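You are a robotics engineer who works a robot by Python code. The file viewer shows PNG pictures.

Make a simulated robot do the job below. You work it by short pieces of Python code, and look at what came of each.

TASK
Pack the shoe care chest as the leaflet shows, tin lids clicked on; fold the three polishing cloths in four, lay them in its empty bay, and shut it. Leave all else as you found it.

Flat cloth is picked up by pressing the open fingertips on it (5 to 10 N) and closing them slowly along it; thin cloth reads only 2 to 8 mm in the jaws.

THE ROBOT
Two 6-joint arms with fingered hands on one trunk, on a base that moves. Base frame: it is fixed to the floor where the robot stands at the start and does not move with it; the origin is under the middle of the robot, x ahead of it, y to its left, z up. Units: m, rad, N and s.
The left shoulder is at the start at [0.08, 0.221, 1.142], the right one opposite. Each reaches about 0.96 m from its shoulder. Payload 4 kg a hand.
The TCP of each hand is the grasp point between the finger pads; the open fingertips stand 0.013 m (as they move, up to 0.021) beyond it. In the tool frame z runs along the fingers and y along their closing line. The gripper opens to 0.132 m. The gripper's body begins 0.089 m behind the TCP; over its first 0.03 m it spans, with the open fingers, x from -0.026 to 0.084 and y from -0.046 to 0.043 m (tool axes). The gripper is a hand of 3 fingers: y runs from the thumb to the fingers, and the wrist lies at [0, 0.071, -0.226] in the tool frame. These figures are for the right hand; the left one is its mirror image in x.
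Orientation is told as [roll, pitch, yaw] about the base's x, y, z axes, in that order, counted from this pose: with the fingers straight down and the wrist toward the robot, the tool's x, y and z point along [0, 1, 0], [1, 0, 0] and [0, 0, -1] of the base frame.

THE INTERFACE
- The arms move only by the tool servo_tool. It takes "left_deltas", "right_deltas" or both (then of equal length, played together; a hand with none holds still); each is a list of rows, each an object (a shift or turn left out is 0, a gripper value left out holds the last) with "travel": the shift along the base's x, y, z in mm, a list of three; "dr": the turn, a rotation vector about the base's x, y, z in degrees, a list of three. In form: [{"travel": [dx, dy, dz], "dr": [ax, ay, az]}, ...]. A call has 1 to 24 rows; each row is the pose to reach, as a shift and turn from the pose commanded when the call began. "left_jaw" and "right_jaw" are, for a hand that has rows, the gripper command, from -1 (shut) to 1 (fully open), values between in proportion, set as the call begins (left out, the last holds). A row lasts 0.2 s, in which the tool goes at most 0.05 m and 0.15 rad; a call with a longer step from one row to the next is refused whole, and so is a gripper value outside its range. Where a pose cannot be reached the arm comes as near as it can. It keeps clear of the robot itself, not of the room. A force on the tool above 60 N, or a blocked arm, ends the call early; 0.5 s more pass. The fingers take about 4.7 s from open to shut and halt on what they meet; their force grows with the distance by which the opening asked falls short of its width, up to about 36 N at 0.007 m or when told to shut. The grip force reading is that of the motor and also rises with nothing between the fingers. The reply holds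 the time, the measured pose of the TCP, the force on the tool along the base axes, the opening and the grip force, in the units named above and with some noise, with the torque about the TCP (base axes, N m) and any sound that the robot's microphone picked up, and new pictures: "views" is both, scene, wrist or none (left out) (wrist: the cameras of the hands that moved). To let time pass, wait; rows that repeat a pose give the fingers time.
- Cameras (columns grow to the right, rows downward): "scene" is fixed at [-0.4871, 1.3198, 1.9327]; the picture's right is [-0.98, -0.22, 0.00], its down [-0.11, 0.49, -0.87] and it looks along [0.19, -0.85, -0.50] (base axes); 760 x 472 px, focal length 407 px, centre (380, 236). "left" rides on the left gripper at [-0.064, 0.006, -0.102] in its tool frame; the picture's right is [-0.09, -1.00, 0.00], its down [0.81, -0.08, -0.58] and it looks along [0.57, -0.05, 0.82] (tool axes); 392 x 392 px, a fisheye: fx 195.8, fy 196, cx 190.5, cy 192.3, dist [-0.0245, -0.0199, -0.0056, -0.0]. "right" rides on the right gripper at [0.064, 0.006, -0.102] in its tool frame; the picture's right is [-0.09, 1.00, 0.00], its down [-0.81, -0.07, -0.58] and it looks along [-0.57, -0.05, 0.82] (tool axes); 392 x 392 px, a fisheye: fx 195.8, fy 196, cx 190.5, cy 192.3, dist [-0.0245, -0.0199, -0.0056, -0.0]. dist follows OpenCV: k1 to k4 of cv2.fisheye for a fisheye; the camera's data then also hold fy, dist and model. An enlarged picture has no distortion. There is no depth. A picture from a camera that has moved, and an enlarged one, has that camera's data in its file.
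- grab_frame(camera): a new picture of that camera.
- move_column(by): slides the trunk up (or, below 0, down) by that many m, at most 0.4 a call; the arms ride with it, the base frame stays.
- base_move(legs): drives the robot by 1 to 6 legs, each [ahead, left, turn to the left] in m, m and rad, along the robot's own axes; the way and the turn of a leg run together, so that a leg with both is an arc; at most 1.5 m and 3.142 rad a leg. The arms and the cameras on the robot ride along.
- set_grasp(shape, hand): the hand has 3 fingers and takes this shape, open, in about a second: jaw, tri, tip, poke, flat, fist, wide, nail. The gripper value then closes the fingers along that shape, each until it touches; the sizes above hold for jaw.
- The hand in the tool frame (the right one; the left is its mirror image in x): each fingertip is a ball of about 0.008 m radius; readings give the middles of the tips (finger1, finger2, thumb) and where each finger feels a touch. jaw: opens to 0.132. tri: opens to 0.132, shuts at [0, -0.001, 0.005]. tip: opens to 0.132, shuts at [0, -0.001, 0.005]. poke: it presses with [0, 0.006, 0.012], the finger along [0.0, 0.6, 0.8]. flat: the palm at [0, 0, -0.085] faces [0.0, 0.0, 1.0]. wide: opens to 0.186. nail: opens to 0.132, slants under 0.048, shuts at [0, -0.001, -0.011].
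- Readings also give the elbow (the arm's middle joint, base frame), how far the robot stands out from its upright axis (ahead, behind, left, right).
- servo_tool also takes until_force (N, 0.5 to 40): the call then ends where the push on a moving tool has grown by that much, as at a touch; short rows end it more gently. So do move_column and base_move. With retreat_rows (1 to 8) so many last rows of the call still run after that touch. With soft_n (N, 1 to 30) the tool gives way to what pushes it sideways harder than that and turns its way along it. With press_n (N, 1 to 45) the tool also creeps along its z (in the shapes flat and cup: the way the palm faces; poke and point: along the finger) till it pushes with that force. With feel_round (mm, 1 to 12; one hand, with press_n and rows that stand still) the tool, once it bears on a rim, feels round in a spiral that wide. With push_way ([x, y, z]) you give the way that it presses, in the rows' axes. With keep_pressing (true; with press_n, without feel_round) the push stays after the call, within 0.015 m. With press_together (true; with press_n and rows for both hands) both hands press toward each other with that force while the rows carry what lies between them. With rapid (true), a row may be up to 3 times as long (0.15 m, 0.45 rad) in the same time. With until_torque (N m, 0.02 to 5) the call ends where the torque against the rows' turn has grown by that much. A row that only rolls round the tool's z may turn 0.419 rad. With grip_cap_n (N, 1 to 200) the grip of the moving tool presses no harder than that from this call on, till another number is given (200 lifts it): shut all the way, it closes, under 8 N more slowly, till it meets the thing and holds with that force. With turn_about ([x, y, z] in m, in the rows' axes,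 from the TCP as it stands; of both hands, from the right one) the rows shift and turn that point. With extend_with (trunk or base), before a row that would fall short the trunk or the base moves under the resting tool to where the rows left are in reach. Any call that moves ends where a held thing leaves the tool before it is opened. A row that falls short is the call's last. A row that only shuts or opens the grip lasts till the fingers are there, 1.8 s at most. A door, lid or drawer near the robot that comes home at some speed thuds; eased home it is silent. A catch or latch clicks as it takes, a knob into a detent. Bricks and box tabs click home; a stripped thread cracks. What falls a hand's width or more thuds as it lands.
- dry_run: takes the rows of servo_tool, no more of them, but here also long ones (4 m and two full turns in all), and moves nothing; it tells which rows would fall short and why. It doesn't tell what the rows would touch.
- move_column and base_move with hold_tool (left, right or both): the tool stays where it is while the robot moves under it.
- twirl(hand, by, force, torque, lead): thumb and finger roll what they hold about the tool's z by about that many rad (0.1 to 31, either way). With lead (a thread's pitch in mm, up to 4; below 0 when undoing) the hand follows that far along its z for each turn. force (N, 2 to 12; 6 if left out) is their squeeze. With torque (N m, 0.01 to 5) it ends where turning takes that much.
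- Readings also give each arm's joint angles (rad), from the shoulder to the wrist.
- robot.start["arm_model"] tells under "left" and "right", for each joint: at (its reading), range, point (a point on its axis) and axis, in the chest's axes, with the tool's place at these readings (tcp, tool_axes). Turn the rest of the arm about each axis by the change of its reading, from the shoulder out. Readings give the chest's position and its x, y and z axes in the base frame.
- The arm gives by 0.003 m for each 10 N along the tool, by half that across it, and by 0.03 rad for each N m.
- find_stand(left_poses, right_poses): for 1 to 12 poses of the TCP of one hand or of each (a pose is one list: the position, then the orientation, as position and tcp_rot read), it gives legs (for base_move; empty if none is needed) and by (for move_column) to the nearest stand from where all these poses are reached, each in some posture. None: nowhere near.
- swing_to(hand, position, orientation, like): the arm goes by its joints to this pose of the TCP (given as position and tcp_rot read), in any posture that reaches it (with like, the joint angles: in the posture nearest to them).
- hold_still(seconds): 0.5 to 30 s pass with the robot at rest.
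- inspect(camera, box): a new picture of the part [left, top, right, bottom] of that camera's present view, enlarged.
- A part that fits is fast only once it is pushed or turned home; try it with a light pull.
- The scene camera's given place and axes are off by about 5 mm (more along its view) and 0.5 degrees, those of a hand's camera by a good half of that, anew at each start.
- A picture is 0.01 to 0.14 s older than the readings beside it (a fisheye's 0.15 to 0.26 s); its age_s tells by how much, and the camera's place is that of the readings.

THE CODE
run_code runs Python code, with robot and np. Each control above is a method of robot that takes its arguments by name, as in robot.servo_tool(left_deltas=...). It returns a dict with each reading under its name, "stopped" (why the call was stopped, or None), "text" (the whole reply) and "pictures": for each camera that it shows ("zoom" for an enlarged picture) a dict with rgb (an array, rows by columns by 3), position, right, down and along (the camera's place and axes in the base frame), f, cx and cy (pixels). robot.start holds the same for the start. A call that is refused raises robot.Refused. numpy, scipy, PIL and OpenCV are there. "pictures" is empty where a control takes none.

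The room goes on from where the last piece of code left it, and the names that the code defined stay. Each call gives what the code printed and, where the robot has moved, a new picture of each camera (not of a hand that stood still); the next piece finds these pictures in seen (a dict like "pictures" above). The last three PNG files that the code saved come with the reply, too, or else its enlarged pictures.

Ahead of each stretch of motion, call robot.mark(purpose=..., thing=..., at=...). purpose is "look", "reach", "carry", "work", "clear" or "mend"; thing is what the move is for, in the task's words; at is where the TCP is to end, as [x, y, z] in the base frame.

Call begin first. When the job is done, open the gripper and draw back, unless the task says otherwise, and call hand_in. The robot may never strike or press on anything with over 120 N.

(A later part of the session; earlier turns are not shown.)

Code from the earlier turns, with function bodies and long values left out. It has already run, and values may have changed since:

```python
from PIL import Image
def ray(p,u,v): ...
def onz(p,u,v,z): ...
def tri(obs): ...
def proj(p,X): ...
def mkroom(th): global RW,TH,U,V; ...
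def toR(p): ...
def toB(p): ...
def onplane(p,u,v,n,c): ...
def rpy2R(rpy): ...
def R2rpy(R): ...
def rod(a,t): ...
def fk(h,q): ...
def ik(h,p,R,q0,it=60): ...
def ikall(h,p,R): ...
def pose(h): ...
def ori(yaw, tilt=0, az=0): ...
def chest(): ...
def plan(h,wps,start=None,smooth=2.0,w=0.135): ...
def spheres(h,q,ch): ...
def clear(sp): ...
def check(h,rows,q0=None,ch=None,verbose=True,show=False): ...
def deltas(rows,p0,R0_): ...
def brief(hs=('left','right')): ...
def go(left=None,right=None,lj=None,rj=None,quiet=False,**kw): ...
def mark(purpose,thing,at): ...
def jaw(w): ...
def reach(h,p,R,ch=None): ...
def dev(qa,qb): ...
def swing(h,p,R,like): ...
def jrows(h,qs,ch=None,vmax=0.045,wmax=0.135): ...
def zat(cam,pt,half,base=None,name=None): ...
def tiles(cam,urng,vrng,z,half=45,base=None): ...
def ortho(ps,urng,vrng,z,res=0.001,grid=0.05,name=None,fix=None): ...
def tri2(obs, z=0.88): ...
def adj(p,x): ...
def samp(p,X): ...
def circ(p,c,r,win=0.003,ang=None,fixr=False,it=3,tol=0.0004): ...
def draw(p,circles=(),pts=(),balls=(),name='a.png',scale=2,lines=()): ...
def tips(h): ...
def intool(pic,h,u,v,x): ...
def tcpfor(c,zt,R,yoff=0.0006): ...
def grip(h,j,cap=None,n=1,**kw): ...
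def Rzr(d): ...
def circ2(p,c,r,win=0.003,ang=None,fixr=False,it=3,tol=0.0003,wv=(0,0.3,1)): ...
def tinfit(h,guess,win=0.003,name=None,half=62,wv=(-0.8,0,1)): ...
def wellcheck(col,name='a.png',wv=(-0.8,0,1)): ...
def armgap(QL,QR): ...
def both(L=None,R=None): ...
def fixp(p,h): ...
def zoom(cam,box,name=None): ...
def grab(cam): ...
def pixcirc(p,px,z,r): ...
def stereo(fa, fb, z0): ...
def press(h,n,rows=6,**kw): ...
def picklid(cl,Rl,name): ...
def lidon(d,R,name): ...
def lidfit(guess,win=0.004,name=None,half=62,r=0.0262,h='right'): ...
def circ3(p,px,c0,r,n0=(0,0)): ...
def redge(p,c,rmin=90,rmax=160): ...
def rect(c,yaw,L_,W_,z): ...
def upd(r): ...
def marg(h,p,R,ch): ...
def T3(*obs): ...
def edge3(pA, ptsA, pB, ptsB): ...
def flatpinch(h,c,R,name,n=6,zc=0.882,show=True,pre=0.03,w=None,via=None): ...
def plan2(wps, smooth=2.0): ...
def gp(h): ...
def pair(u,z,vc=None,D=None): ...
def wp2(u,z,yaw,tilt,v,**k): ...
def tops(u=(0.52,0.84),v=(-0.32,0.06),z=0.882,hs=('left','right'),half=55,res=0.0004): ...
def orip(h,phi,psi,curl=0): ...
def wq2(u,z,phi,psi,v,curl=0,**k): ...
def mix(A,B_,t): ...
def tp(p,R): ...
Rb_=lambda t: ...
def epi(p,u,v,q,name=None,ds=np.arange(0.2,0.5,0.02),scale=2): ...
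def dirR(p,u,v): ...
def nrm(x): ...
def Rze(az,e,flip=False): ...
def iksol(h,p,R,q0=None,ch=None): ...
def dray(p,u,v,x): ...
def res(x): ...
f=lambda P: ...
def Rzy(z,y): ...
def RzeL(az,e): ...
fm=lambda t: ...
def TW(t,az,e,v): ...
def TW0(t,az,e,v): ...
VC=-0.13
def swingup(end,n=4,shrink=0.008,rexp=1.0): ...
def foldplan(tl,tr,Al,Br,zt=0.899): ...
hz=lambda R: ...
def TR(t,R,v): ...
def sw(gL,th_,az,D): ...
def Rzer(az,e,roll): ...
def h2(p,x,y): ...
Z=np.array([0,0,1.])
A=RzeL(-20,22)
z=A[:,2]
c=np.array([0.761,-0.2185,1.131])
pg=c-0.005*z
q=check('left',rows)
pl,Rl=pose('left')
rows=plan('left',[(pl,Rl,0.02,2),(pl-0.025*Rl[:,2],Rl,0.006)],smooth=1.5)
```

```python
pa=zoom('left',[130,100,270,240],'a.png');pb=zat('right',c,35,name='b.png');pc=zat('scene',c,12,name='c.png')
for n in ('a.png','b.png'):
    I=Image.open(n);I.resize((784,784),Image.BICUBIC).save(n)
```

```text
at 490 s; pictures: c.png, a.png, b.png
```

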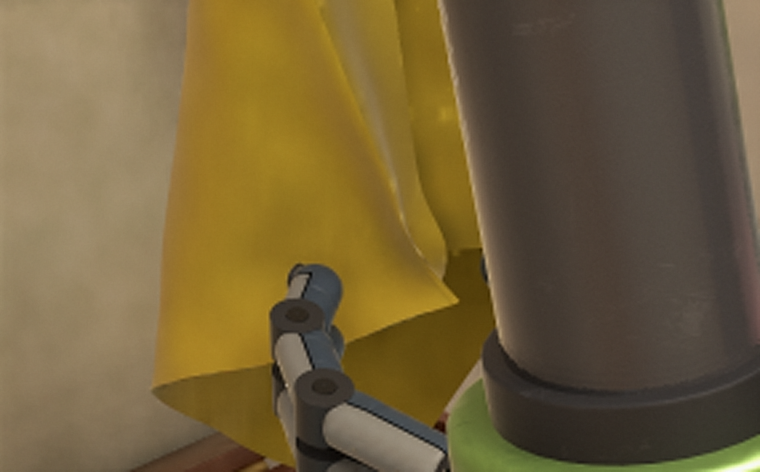

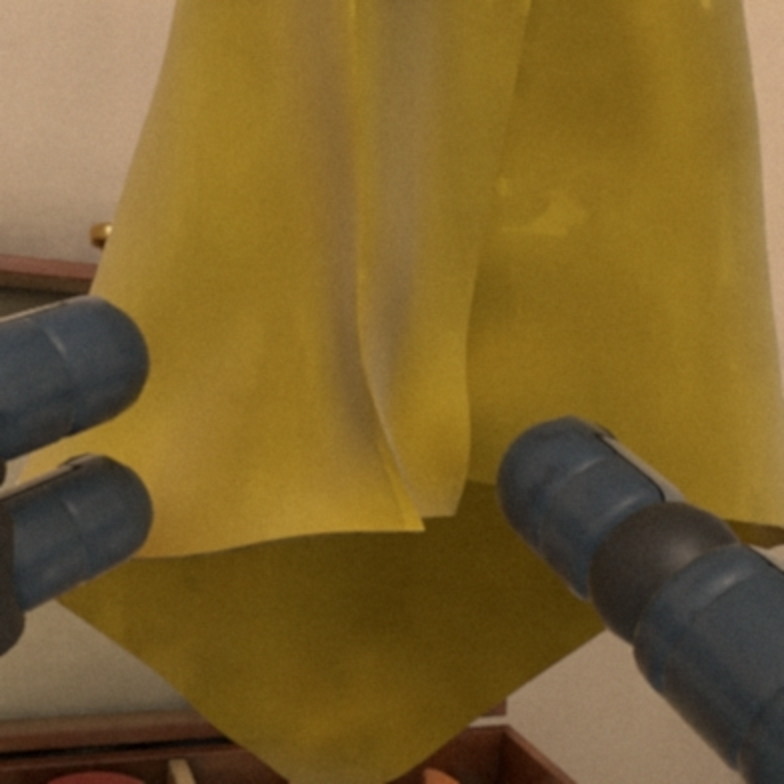

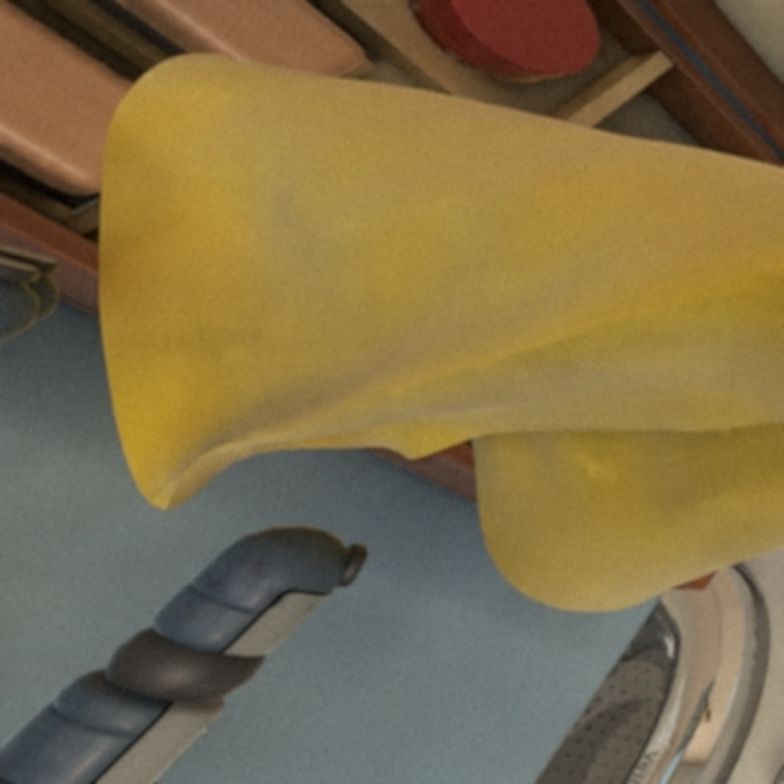

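```python
Rr_=T3(h2(pa,424,531),(pc,458,301),h2(pb,165,508));print('R',Rr_)
print('tip',T3(h2(pa,457,515),h2(pb,412,458)))
A=RzeL(-21,30);z=A[:,2]
c=Rr_[0]+np.array([0.019*np.cos(0.26),0.019*np.sin(0.26),0.016]);pg=c-0.005*z;print(c)
rows=plan('left',[(pg,A,0.008)],smooth=1.5);check('left',rows)
def wq3(u,z,phi,psi,v,dz=0.03,du=0.0,phl=None,psl=None,vc=None,D=0.224):
    vc=VC if vc is None else vc
    A=orip('left',phi if phl is None else phl,psi if psl is None else psl);B_=orip('right',phi,psi)
    return (np.array([u+du,vc+D/2,z-dz])-0.005*A[:,2],A,np.array([u,vc-D/2,z])-0.005*B_[:,2],B_,v)
qL=np.array([0.06,-0.12,0,2.17,0.46,-1.74,-0.37]);qR=np.array([0.08,-0.11,0,2.17,0.47,-1.76,-0.39])
for u,zz,phi in ((0.64,1.16,70),(0.66,1.16,70),(0.68,1.16,66),(0.64,1.13,65),(0.66,1.12,60),(0.72,1.08,52),(0.78,1.02,42),(0.76,0.98,40),(0.70,0.94,40),(0.665,0.905,40),(0.665,0.905,25)):
    w=wq3(u,zz,phi,32,0.02)
    a=check('left',[(w[0],w[1])]*6,q0=qL,verbose=False);b=check('right',[(w[2],w[3])]*6,q0=qR,verbose=False)
    print(u,zz,phi,'L %.3f %.2f'%(a[1],a[2]),a[0].round(2),'R %.3f %.2f'%(b[1],b[2]),b[0].round(2))
```

```text
R (array([ 0.7349, -0.2217,  1.1132]), [0.0014, 0.0004, 0.0011])
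tip (array([ 0.7632, -0.2451,  1.1091]), [0.0001, 0.0001])
[ 0.7532 -0.2168  1.1292]
left rows 4 ikerr 0.0000 margin 0.35 (4, 3) dq 0.08 qend [-0.55  0.03  0.    1.05  2.51 -1.04 -1.33] [('wrist-table', 0.069, 3), ('hand-table', 0.111, 3), ('fore-table', 0.115, 3)]
0.64 1.16 70 L 0.000 0.26 [ 0.05 -0.57  0.    2.3   0.45 -1.34 -0.54] R 0.000 0.18 [ 0.11 -0.56  0.    2.38  0.47 -1.45 -0.55]
0.66 1.16 70 L 0.000 0.29 [ 0.04 -0.51  0.    2.27  0.45 -1.36 -0.52] R 0.000 0.22 [ 0.09 -0.49  0.    2.35  0.46 -1.47 -0.53]
0.68 1.16 66 L 0.000 0.32 [ 0.04 -0.42  0.    2.25  0.43 -1.48 -0.46] R 0.000 0.24 [ 0.08 -0.4   0.    2.32  0.45 -1.59 -0.46]
0.64 1.13 65 L 0.000 0.33 [ 0.05 -0.54  0.    2.24  0.44 -1.39 -0.51] R 0.000 0.25 [ 0.1  -0.53  0.    2.32  0.45 -1.49 -0.52]
0.66 1.12 60 L 0.000 0.38 [ 0.04 -0.44  0.    2.19  0.43 -1.5  -0.45] R 0.000 0.30 [ 0.08 -0.42  0.    2.27  0.44 -1.61 -0.45]
0.72 1.08 52 L 0.000 0.39 [ 0.03 -0.21  0.    1.95  0.42 -1.62 -0.39] R 0.000 0.29 [ 0.06 -0.2   0.    2.03  0.43 -1.71 -0.38]
0.78 1.02 42 L 0.000 0.35 [ 0.02  0.03  0.    1.57  0.42 -1.66 -0.37] R 0.000 0.26 [ 0.04  0.03  0.    1.66  0.42 -1.75 -0.36]
0.76 0.98 40 L 0.000 0.42 [ 0.02  0.01  0.    1.49  0.42 -1.59 -0.4 ] R 0.000 0.32 [ 0.05  0.    0.    1.59  0.42 -1.68 -0.39]
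0.7 0.94 40 L 0.000 0.52 [ 0.03 -0.13  0.    1.51  0.42 -1.49 -0.45] R 0.000 0.42 [ 0.06 -0.14  0.    1.62  0.41 -1.58 -0.44]
0.665 0.905 40 L 0.000 0.62 [ 0.03 -0.18  0.    1.46  0.42 -1.39 -0.49] R 0.000 0.52 [ 0.06 -0.21  0.    1.57  0.41 -1.49 -0.49]
0.665 0.905 25 L 0.000 0.34 [ 0.03 -0.06  0.    1.37  0.41 -1.66 -0.37] R 0.000 0.25 [ 0.05 -0.08  0.    1.49  0.41 -1.76 -0.36]
at 490 s; pictures: none, as the robot has not moved
```

```python
mark('reach','corner of the yellow cloth',pg)
r=go(rows,None,lj=jaw(0.04),quiet=True)
mark('work','grip the corner of the yellow cloth',pg)
r=grip('left',-1,cap=16,n=6)
pa=zoom('left',[130,130,250,250],'a.png');pb=zat('right',c,35,name='b.png')
for n in ('a.png','b.png'):
    I=Image.open(n);I.resize((784,784),Image.BICUBIC).save(n)
```

```text
["left joints allow a turn about the tool's z of: [0.873, -0.873]"]
None [] t 495.3 tips [[-0.0125, 0.0032, 0.0069], [0.0115, 0.004, 0.0043], [0.0006, -0.0089, 0.0037]]
left p [ 0.7493 -0.2155  1.1262] z [ 0.81  -0.309  0.499] yaw 69.1 F [ 0.4  2.4 -2.7] w 0.0 g 15.5 q [-0.56  0.02  0.    1.06  2.52 -1.04 -1.33]
at 496 s; pictures: scene, left, a.png, b.png
```

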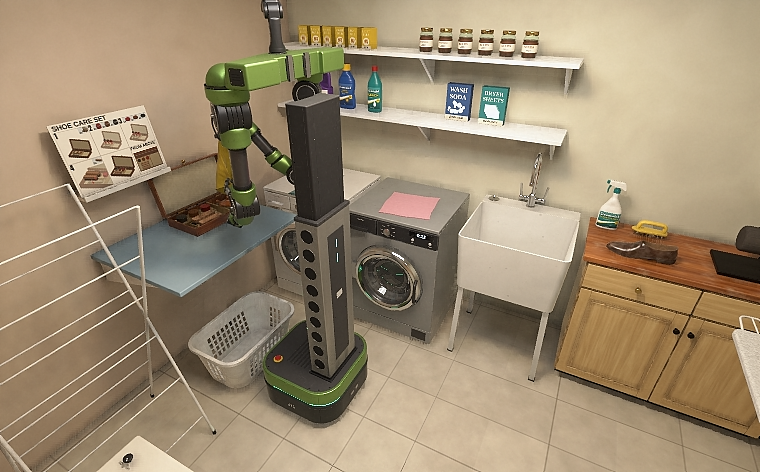

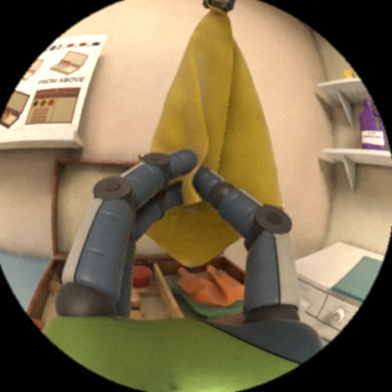

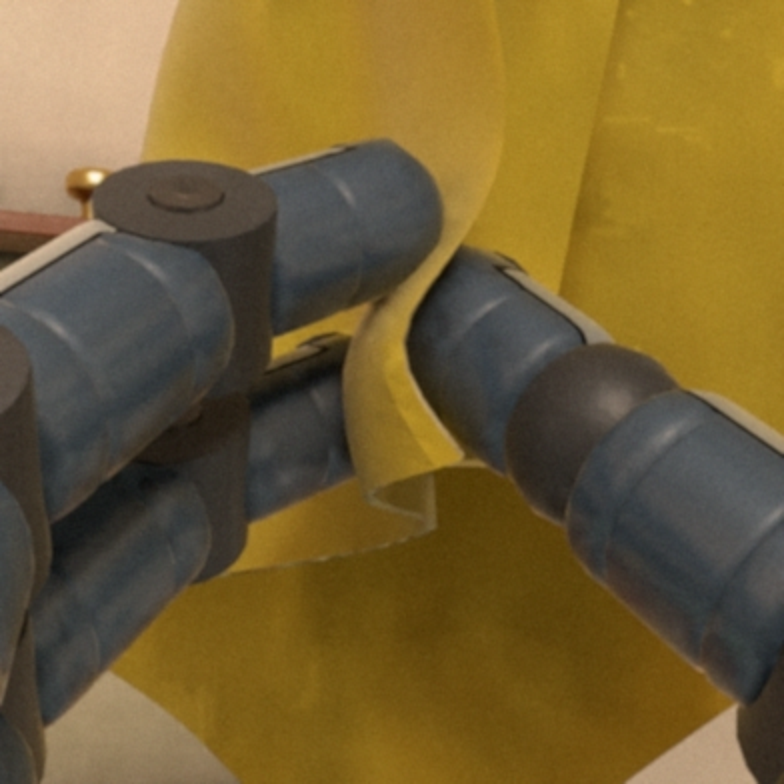

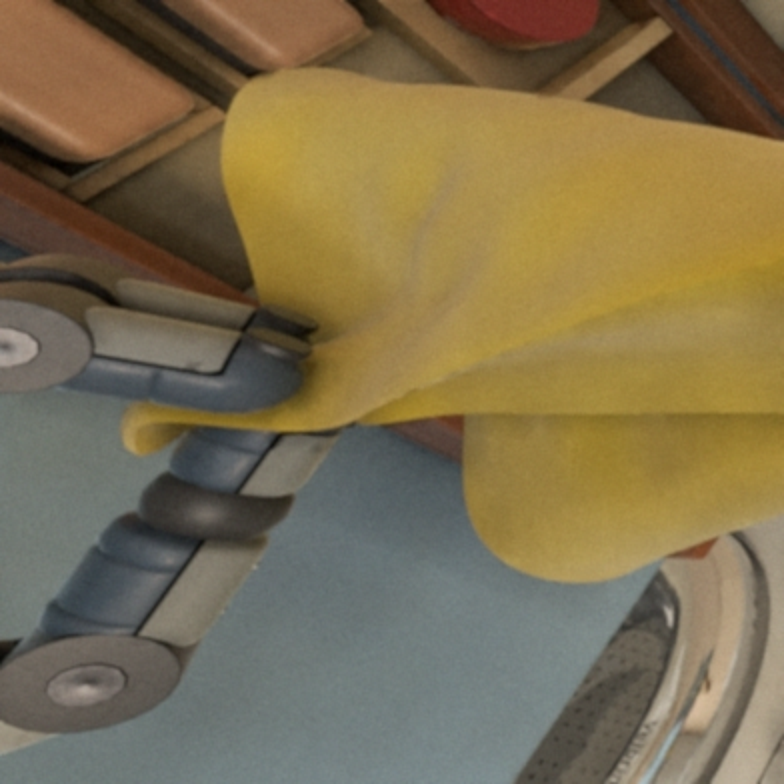

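```python
W=swingup(wq3(0.655,1.175,69,32,0.03,dz=0.028,psl=30,D=0.224),shrink=0.006)
L,Rw=plan2(W)
ql=check('left',L);qr=check('right',Rw);assert ql[1]<1e-3 and qr[1]<1e-3
g=both(L,Rw);assert g>0.05
print([round(float(np.linalg.norm(a[0]+0.005*a[1][:,2]-b[0]-0.005*b[1][:,2])),3) for a,b in zip(L,Rw)])
mark('work','spread the yellow cloth',L[-1][0])
r=go(L,Rw)
```

```text
left rows 14 ikerr 0.0000 margin 0.22 (3, 13) dq 0.23 qend [ 0.01 -0.53  0.    2.34  0.4  -1.4  -0.43] [('wrist-table', 0.072, 0), ('hand-table', 0.113, 0), ('fore-table', 0.118, 0)]
right rows 14 ikerr 0.0000 margin 0.01 (3, 6) dq 0.12 qend [ 0.1  -0.49  0.    2.4   0.46 -1.53 -0.5 ] [('hand-table', 0.289, 13), ('upper-table', 0.305, 0), ('hand-leaf', 0.316, 0)]
left rows 14 ikerr 0.0000 margin 0.22 (3, 13) dq 0.23 qend [ 0.01 -0.53  0.    2.34  0.4  -1.4  -0.43] [('wrist-table', 0.072, 0), ('hand-table', 0.113, 0), ('fore-table', 0.118, 0)]
right rows 14 ikerr 0.0000 margin 0.01 (3, 6) dq 0.12 qend [ 0.1  -0.49  0.    2.4   0.46 -1.53 -0.5 ] [('hand-table', 0.289, 13), ('upper-table', 0.305, 0), ('hand-leaf', 0.316, 0)]
arm gap 0.160 ('fing', 'fing', 2)
[0.219, 0.216, 0.215, 0.215, 0.214, 0.214, 0.215, 0.215, 0.216, 0.218, 0.219, 0.221, 0.224, 0.226]
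["left joints allow a turn about the tool's z of: [2.269, -3.316]", "right joints allow a turn about the tool's z of: [1.396, -2.094]"]
left p [ 0.6504 -0.0157  1.1495] z [ 0.807 -0.501 -0.312] yaw -0.4 F [ 0.9  0.2 -1.6] w 0.0 g 16.4 q [ 0.01 -0.53  0.    2.35  0.4  -1.4  -0.44]
right p [ 0.65   -0.2447  1.1769] z [ 0.792  0.531 -0.302] yaw -0.6 F [-5.7 -0.9 -0.5] w 0.0 g 30.0 q [ 0.1  -0.5   0.    2.41  0.46 -1.53 -0.5 ]
at 500 s; pictures: scene, right, left
```

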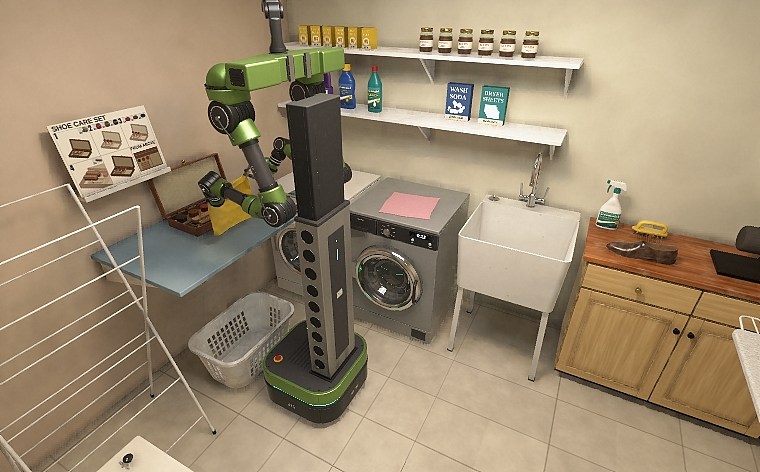

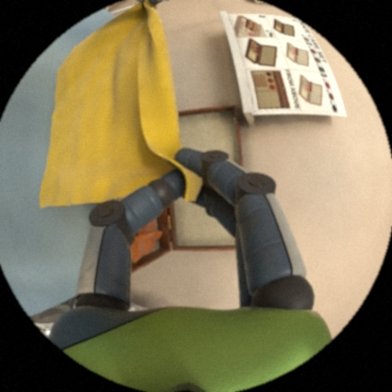

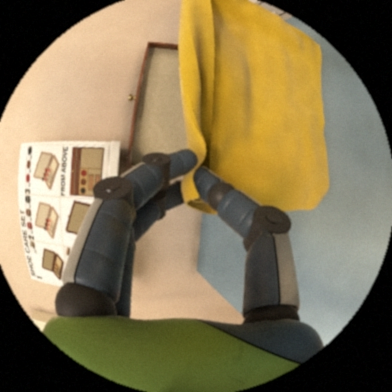

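```python
pa=zoom('left',[160,0,360,220],'a.png')
pb=zoom('right',[30,0,240,220],'b.png')
pc=zat('scene',np.array([0.67,-0.13,1.05]),40,name='c.png')
for n in ('a.png','b.png'):
    I=Image.open(n);I.resize((784,784),Image.BICUBIC).save(n)
brief(['left','right'])
```

```text
left p [ 0.6504 -0.0157  1.1495] z [ 0.807 -0.501 -0.312] yaw -0.4 F [ 0.9  0.2 -1.6] w 0.0 g 16.4 q [ 0.01 -0.53  0.    2.35  0.4  -1.4  -0.44]
right p [ 0.65   -0.2447  1.1769] z [ 0.792  0.531 -0.302] yaw -0.6 F [-5.7 -0.9 -0.5] w 0.0 g 30.0 q [ 0.1  -0.5   0.    2.41  0.46 -1.53 -0.5 ]
at 502 s; pictures: c.png, a.png, b.png
```

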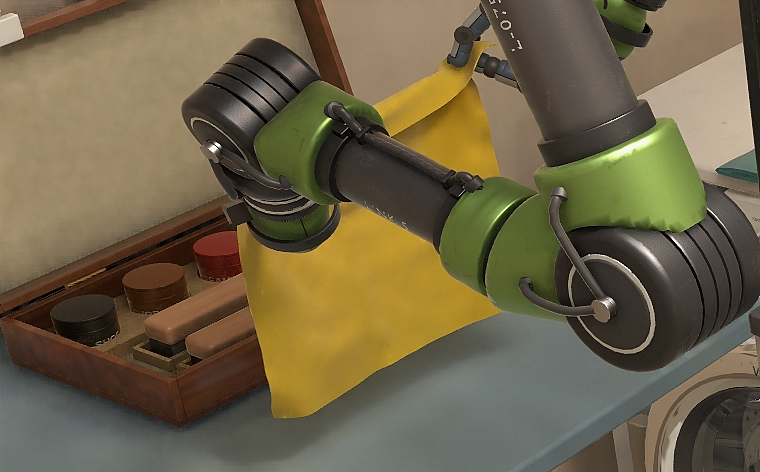

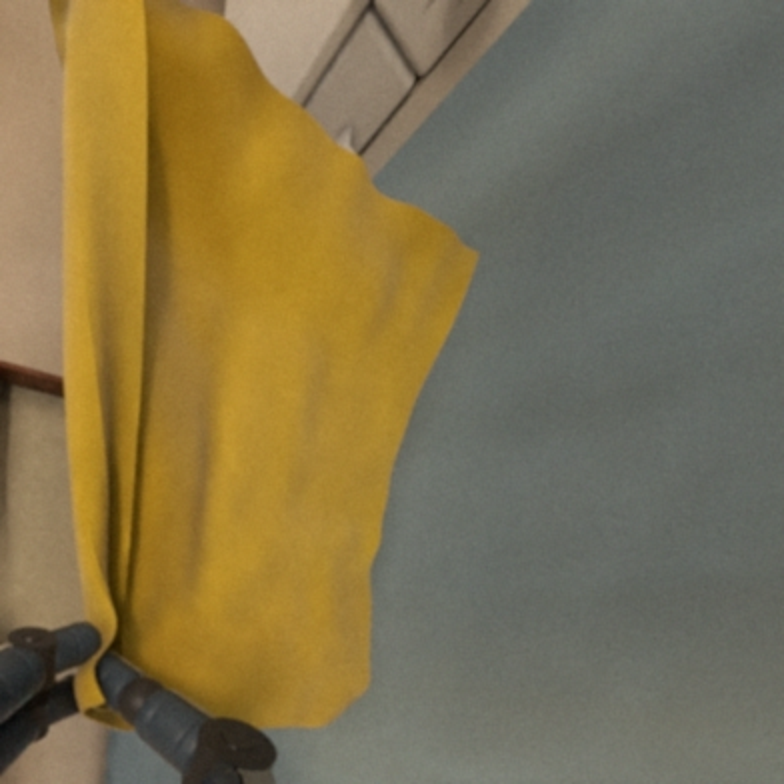

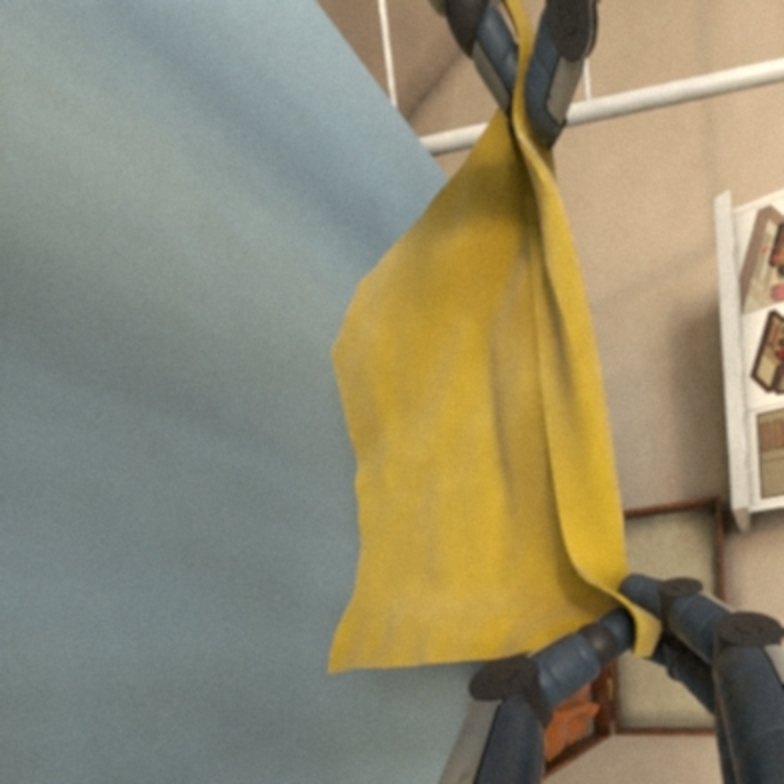

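```python
print('C3',T3(h2(pa,478,252),h2(pb,329,673)))
print('C4',T3(h2(pa,330,726),h2(pb,360,285),(pc,272,417)))
print('bend',T3(h2(pa,369,690),h2(pb,333,350),(pc,308,415)))
print(edge3(pa,[(185,300),(190,260),(197,230),(210,195),(225,160)],pb,[(166,175),(173,205),(179,230),(180,260),(178,295),(168,318),(164,336)]))
print(tips('left'),tips('right'))
```

```text
C3 (array([ 0.6398, -0.2582,  0.9436]), [0.0026, 0.0026])
C4 (array([0.6711, 0.0148, 0.959 ]), [0.0077, 0.0102, 0.0093])
bend (array([ 0.6656, -0.0179,  0.9364]), [0.0009, 0.0007, 0.0005])
[[ 0.6816 -0.0838  0.9179  0.0001]
 [ 0.644  -0.1075  0.9945  0.    ]
 [ 0.6554 -0.1516  0.967   0.    ]
 [ 0.6552 -0.1949  0.9518  0.    ]
 [ 0.6438 -0.2194  0.9582  0.0001]]
[array([ 0.6513, -0.0299,  1.1526]), array([ 0.6607, -0.0079,  1.1499]), array([ 0.6503, -0.0178,  1.1406])] [array([ 0.6486, -0.232 ,  1.1788]), array([ 0.6601, -0.2528,  1.1742]), array([ 0.6503, -0.2442,  1.1735])]
at 502 s; pictures: none, as the robot has not moved
```

```python
print(T3(h2(pa,330,726),(pc,272,417)),T3(h2(pa,369,690),(pc,272,417)),T3(h2(pb,360,285),(pc,272,417)),T3(h2(pb,333,350),(pc,272,417)))
X=np.array([0.67,-0.005,0.95])
pa=zat('left',X,30,name='a.png');pb=zat('right',X,30,name='b.png');pc=zat('scene',X,10,name='c.png')
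for n in ('a.png','b.png'):
    I=Image.open(n);I.resize((784,784),Image.BICUBIC).save(n)
```

```text
(array([0.6798, 0.008 , 0.9442]), [0.0021, 0.0021]) (array([ 0.6795, -0.01  ,  0.9314]), [0.0138, 0.0138]) (array([0.669 , 0.0209, 0.9588]), [0.0084, 0.0084]) (array([ 0.6789, -0.0035,  0.9312]), [0.0109, 0.0109])
at 502 s; pictures: c.png, a.png, b.png
```

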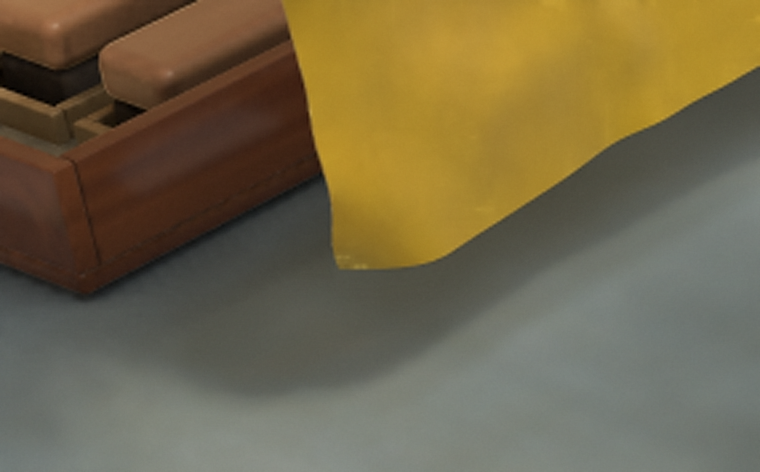

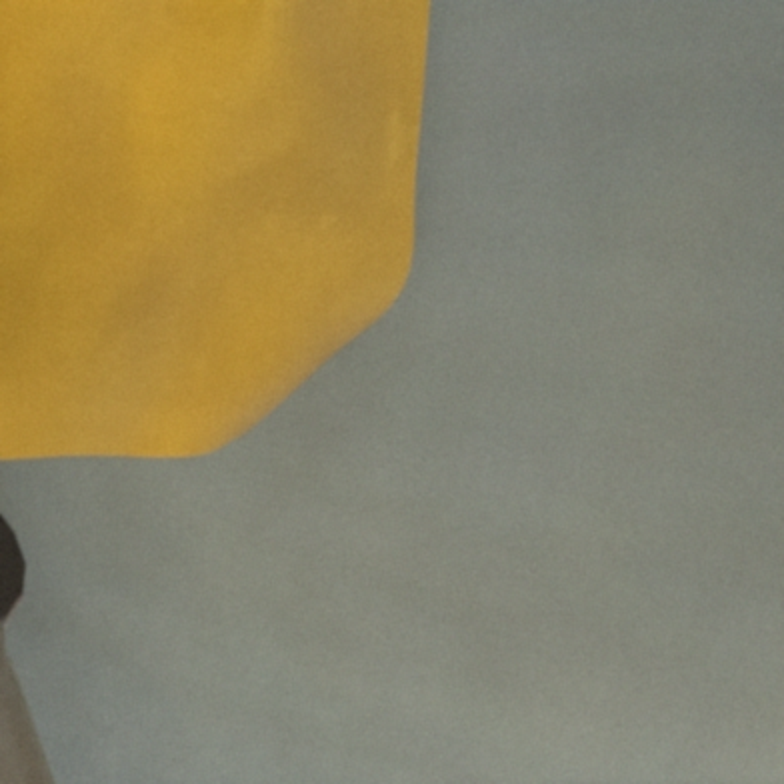

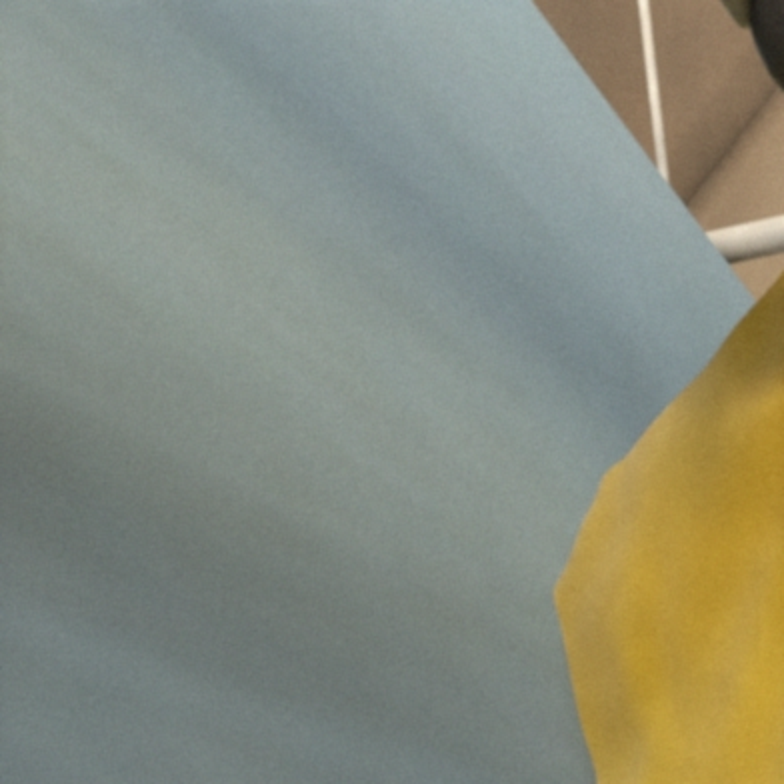

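```python
k=dict(dz=0.023,psl=30,D=0.226)
W=[wq3(0.598,1.138,70,32,0.022,**k),wq3(0.66,1.105,62,32,0.018,**k),wq3(0.715,1.075,55,32,0.018,**k),wq3(0.762,1.036,48,32,0.018,**k),wq3(0.78,1.003,43,32,0.016,**k)]
L,Rw=plan2(W,smooth=1.6)
ql=check('left',L);qr=check('right',Rw);assert ql[1]<1e-3 and qr[1]<1e-3
for h,rows in (('left',L),('right',Rw)):
    p,R=rows[-1];s=1 if h=='right' else -1
    cam=p+R@np.array([s*0.064,0.006,-0.102]);al=R@np.array([-s*0.57,-0.05,0.82])
    print(h,cam,[round(np.degrees(np.arccos(nrm(np.array(x)-cam)@al))) for x in ([0.64,0.0,0.882],[0.64,-0.26,0.882],[0.64,-0.13,0.882])])
mark('work','fold the yellow cloth in half',Rw[-1][0])
r=go(L,Rw)
```

```text
left rows 18 ikerr 0.0000 margin 0.22 (3, 0) dq 0.07 qend [ 0.01  0.02  0.    1.56  0.39 -1.6  -0.35] [('hand-table', 0.137, 17), ('hand-chest', 0.143, 17), ('wrist-rack2', 0.202, 9)]
right rows 18 ikerr 0.0000 margin 0.17 (3, 0) dq 0.07 qend [ 0.05  0.03  0.    1.61  0.42 -1.68 -0.39] [('hand-chest', 0.147, 17), ('hand-table', 0.159, 17), ('wrist-chest', 0.23, 17)]
left [ 0.6994 -0.0189  1.0753] [57, 74, 64]
right [ 0.6994 -0.2454  1.0983] [70, 55, 61]
["left joints allow a turn about the tool's z of: [2.443, -3.491]", "right joints allow a turn about the tool's z of: [3.491, -2.269]"]
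left p [ 0.7769 -0.0144  0.9826] z [ 0.588 -0.502 -0.634] yaw -0.1 F [ 0.3 -0.6  0. ] w 0.0 g 15.8 q [ 0.01  0.01  0.    1.58  0.39 -1.61 -0.35]
right p [ 0.7782 -0.246   1.0055] z [ 0.581  0.53  -0.618] yaw 0.1 F [-4.7 -0.9 -1.2] w 0.0 g 29.8 q [ 0.05  0.02  0.    1.62  0.42 -1.68 -0.39]
at 506 s; pictures: scene, right, left
```

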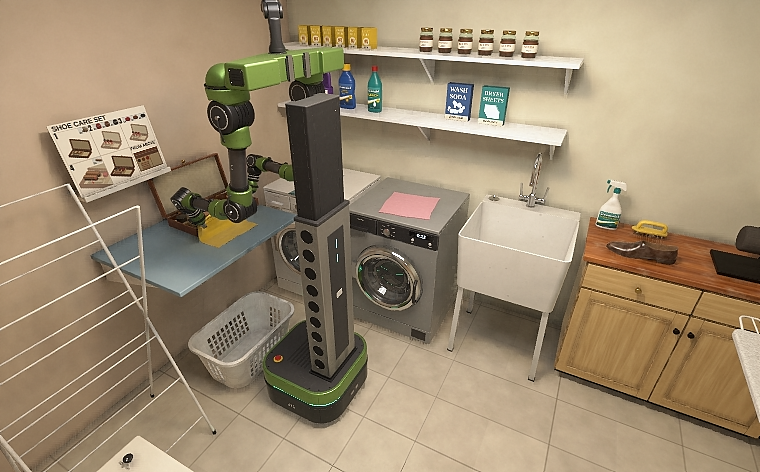

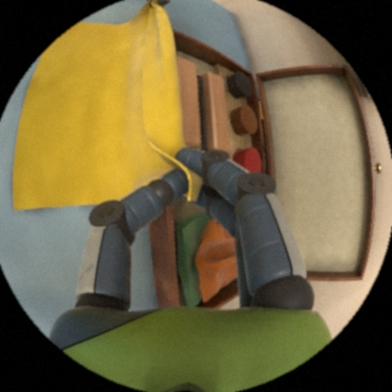

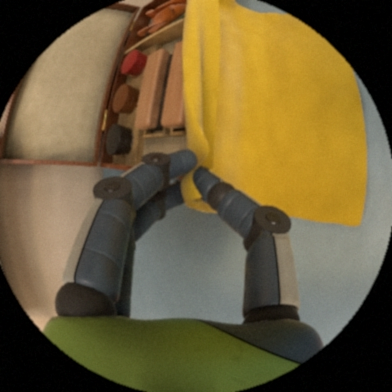

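```python
o=tops(u=(0.56,0.84),v=(-0.32,0.06))
pc=zat('scene',np.array([0.68,-0.12,0.92]),32,name='c.png')
```

```text
at 506 s; pictures: a.png, b.png, c.png
```

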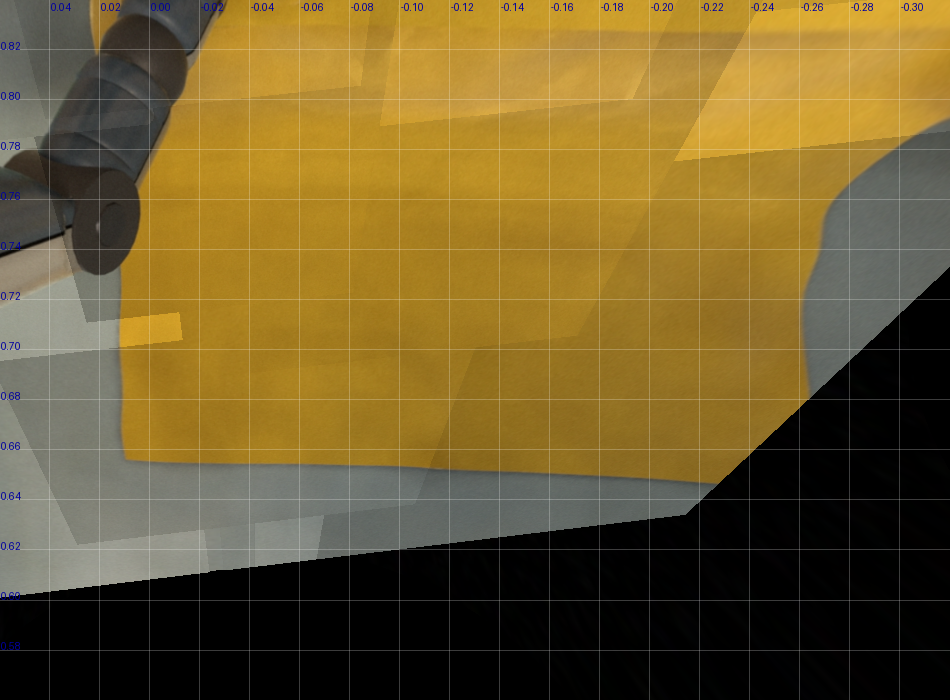

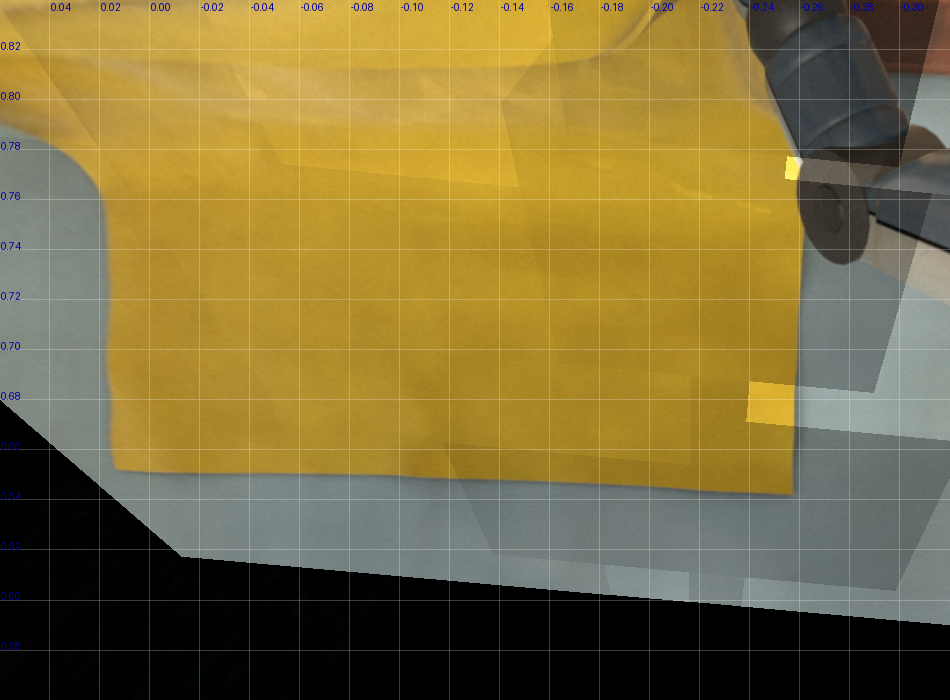

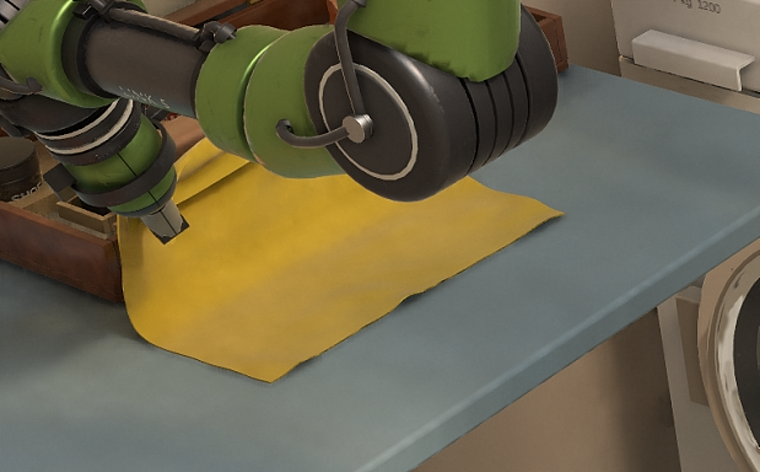

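```python
def wg(gl,phl,psl,gr,phr,psr,v,yl=0,yr=0):
    A=rod(Z,np.radians(yl))@orip('left',phl,psl);B_=rod(Z,np.radians(yr))@orip('right',phr,psr)
    return (np.array(gl)-0.005*A[:,2],A,np.array(gr)-0.005*B_[:,2],B_,v)
W=[wg((0.757,-0.015,0.967),38,28,(0.745,-0.243,0.987),41,32,0.018),
   wg((0.722,-0.013,0.949),28,24,(0.700,-0.242,0.958),38,32,0.018),
   wg((0.694,-0.012,0.930),20,20,(0.666,-0.241,0.932),35,32,0.015,yl=6)]
L,Rw=plan2(W,smooth=1.6)
ql=check('left',L);qr=check('right',Rw);assert ql[1]<1e-3 and qr[1]<1e-3
for yl,ph,ps in ((6,15,15),(15,10,12),(25,6,12),(30,5,10)):
    w=wg((0.702,-0.012,0.895),ph,ps,(0.67,-0.241,0.9),35,32,0.01,yl=yl);print(yl,ph,ps);check('left',[(w[0],w[1])]*4,q0=ql[0])
mark('work','fold the yellow cloth in half',Rw[-1][0])
r=go(L,Rw)
pa=zoom('left',[140,0,340,240],'a.png');pb=zoom('right',[50,0,250,240],'b.png');pc=zat('scene',np.array([0.70,-0.10,0.91]),24,name='c.png')
```

```text
left rows 10 ikerr 0.0000 margin 0.16 (5, 9) dq 0.07 qend [-0.08 -0.02  0.    1.56  0.34 -1.85  0.05] [('hand-table', 0.12, 9), ('hand-chest', 0.144, 0), ('wrist-table', 0.217, 9)]
right rows 10 ikerr 0.0000 margin 0.32 (5, 2) dq 0.03 qend [ 0.06 -0.18  0.    1.65  0.41 -1.65 -0.41] [('hand-table', 0.097, 9), ('hand-chest', 0.147, 0), ('wrist-table', 0.191, 9)]
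6 15 15
left rows 4 ikerr 0.0000 margin 0.18 (5, 0) dq 0.20 qend [-0.12  0.08  0.    1.36  0.3  -1.83  0.12] [('hand-table', 0.091, 0), ('hand-chest', 0.134, 3), ('wrist-chest', 0.188, 3)]
15 10 12
left rows 4 ikerr 0.0000 margin 0.15 (5, 0) dq 0.28 qend [-0.13  0.11  0.    1.32  0.36 -1.86  0.33] [('hand-table', 0.095, 0), ('hand-chest', 0.125, 3), ('wrist-chest', 0.179, 0)]
25 6 12
left rows 4 ikerr 0.0000 margin 0.16 (5, 0) dq 0.44 qend [-0.1   0.13  0.    1.3   0.46 -1.85  0.49] [('hand-table', 0.096, 0), ('hand-chest', 0.114, 3), ('wrist-chest', 0.177, 3)]
30 5 10
left rows 4 ikerr 0.0000 margin 0.17 (5, 0) dq 0.55 qend [-0.11  0.13  0.    1.29  0.48 -1.83  0.6 ] [('hand-table', 0.098, 3), ('hand-chest', 0.107, 0), ('wrist-chest', 0.175, 3)]
["left joints allow a turn about the tool's z of: [2.967, -2.793]", "right joints allow a turn about the tool's z of: [3.491, -2.443]"]
left p [ 0.6923 -0.011   0.9346] z [ 0.353 -0.304 -0.885] yaw 5.9 F [-0.1 -2.2 -0.1] w 0.0 g 16.0 q [-0.08 -0.03  0.    1.57  0.34 -1.86  0.06]
right p [ 0.6642 -0.2429  0.9359] z [ 0.488  0.528 -0.695] yaw -0.2 F [-3.8  0.8 -0.9] w 0.0 g 30.0 q [ 0.05 -0.19  0.    1.66  0.41 -1.65 -0.4 ]
at 508 s; pictures: scene, right, left, a.png, b.png, c.png
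```

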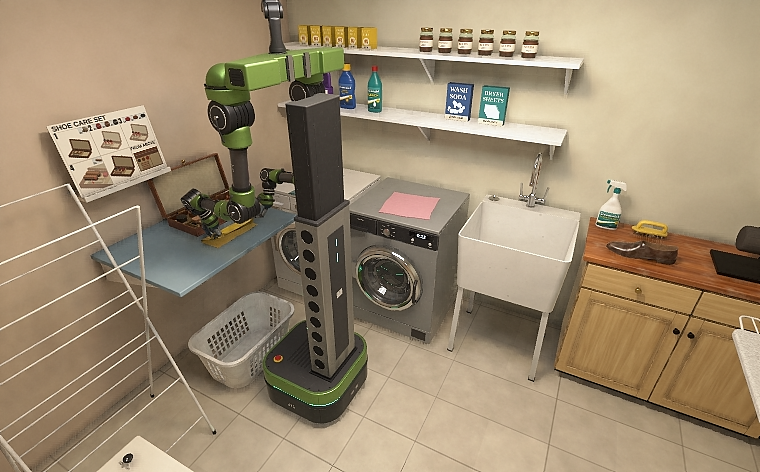

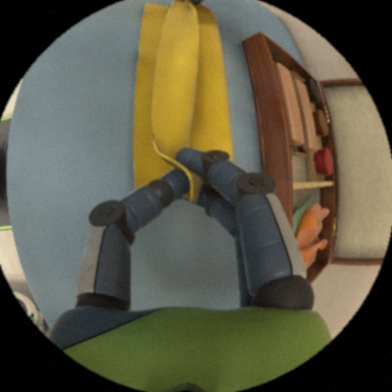

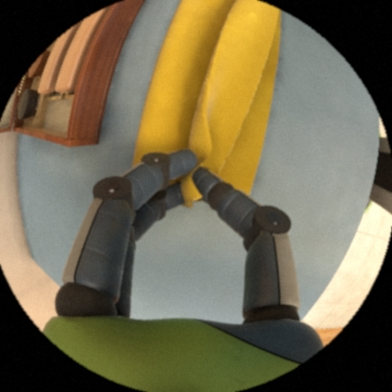

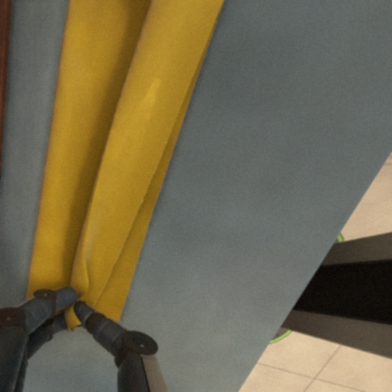

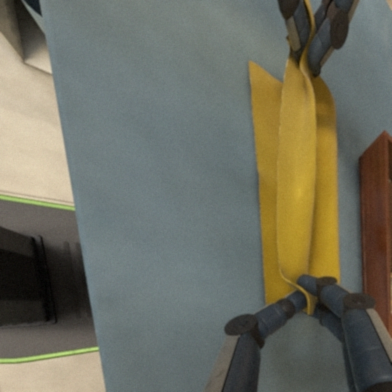

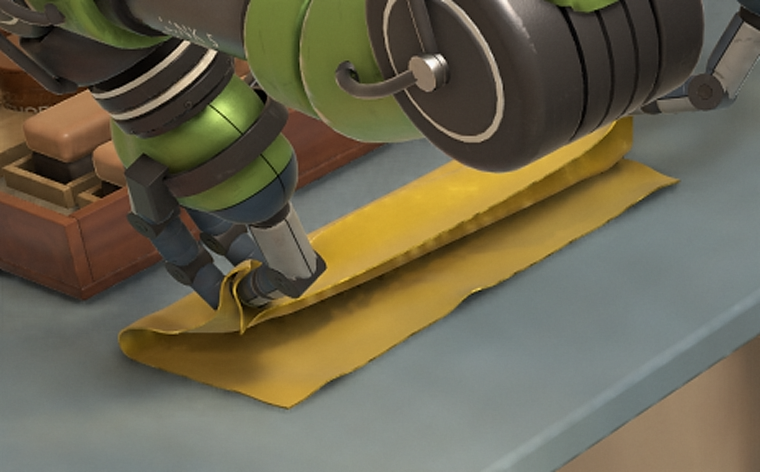

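```python
o=tops(u=(0.60,0.82),v=(-0.30,0.05),res=0.00035)
pc=zat('scene',np.array([0.70,0.0,0.91]),9,name='c.png')
print(tips('left'),tips('right'))
```

```text
[array([ 0.6969, -0.0243,  0.9323]), array([ 0.6977, -0.001 ,  0.9285]), array([ 0.6858, -0.0129,  0.9295])] [array([ 0.6645, -0.2288,  0.9367]), array([ 0.6711, -0.251 ,  0.928 ]), array([ 0.6619, -0.2424,  0.9338])]
at 508 s; pictures: a.png, b.png, c.png
```

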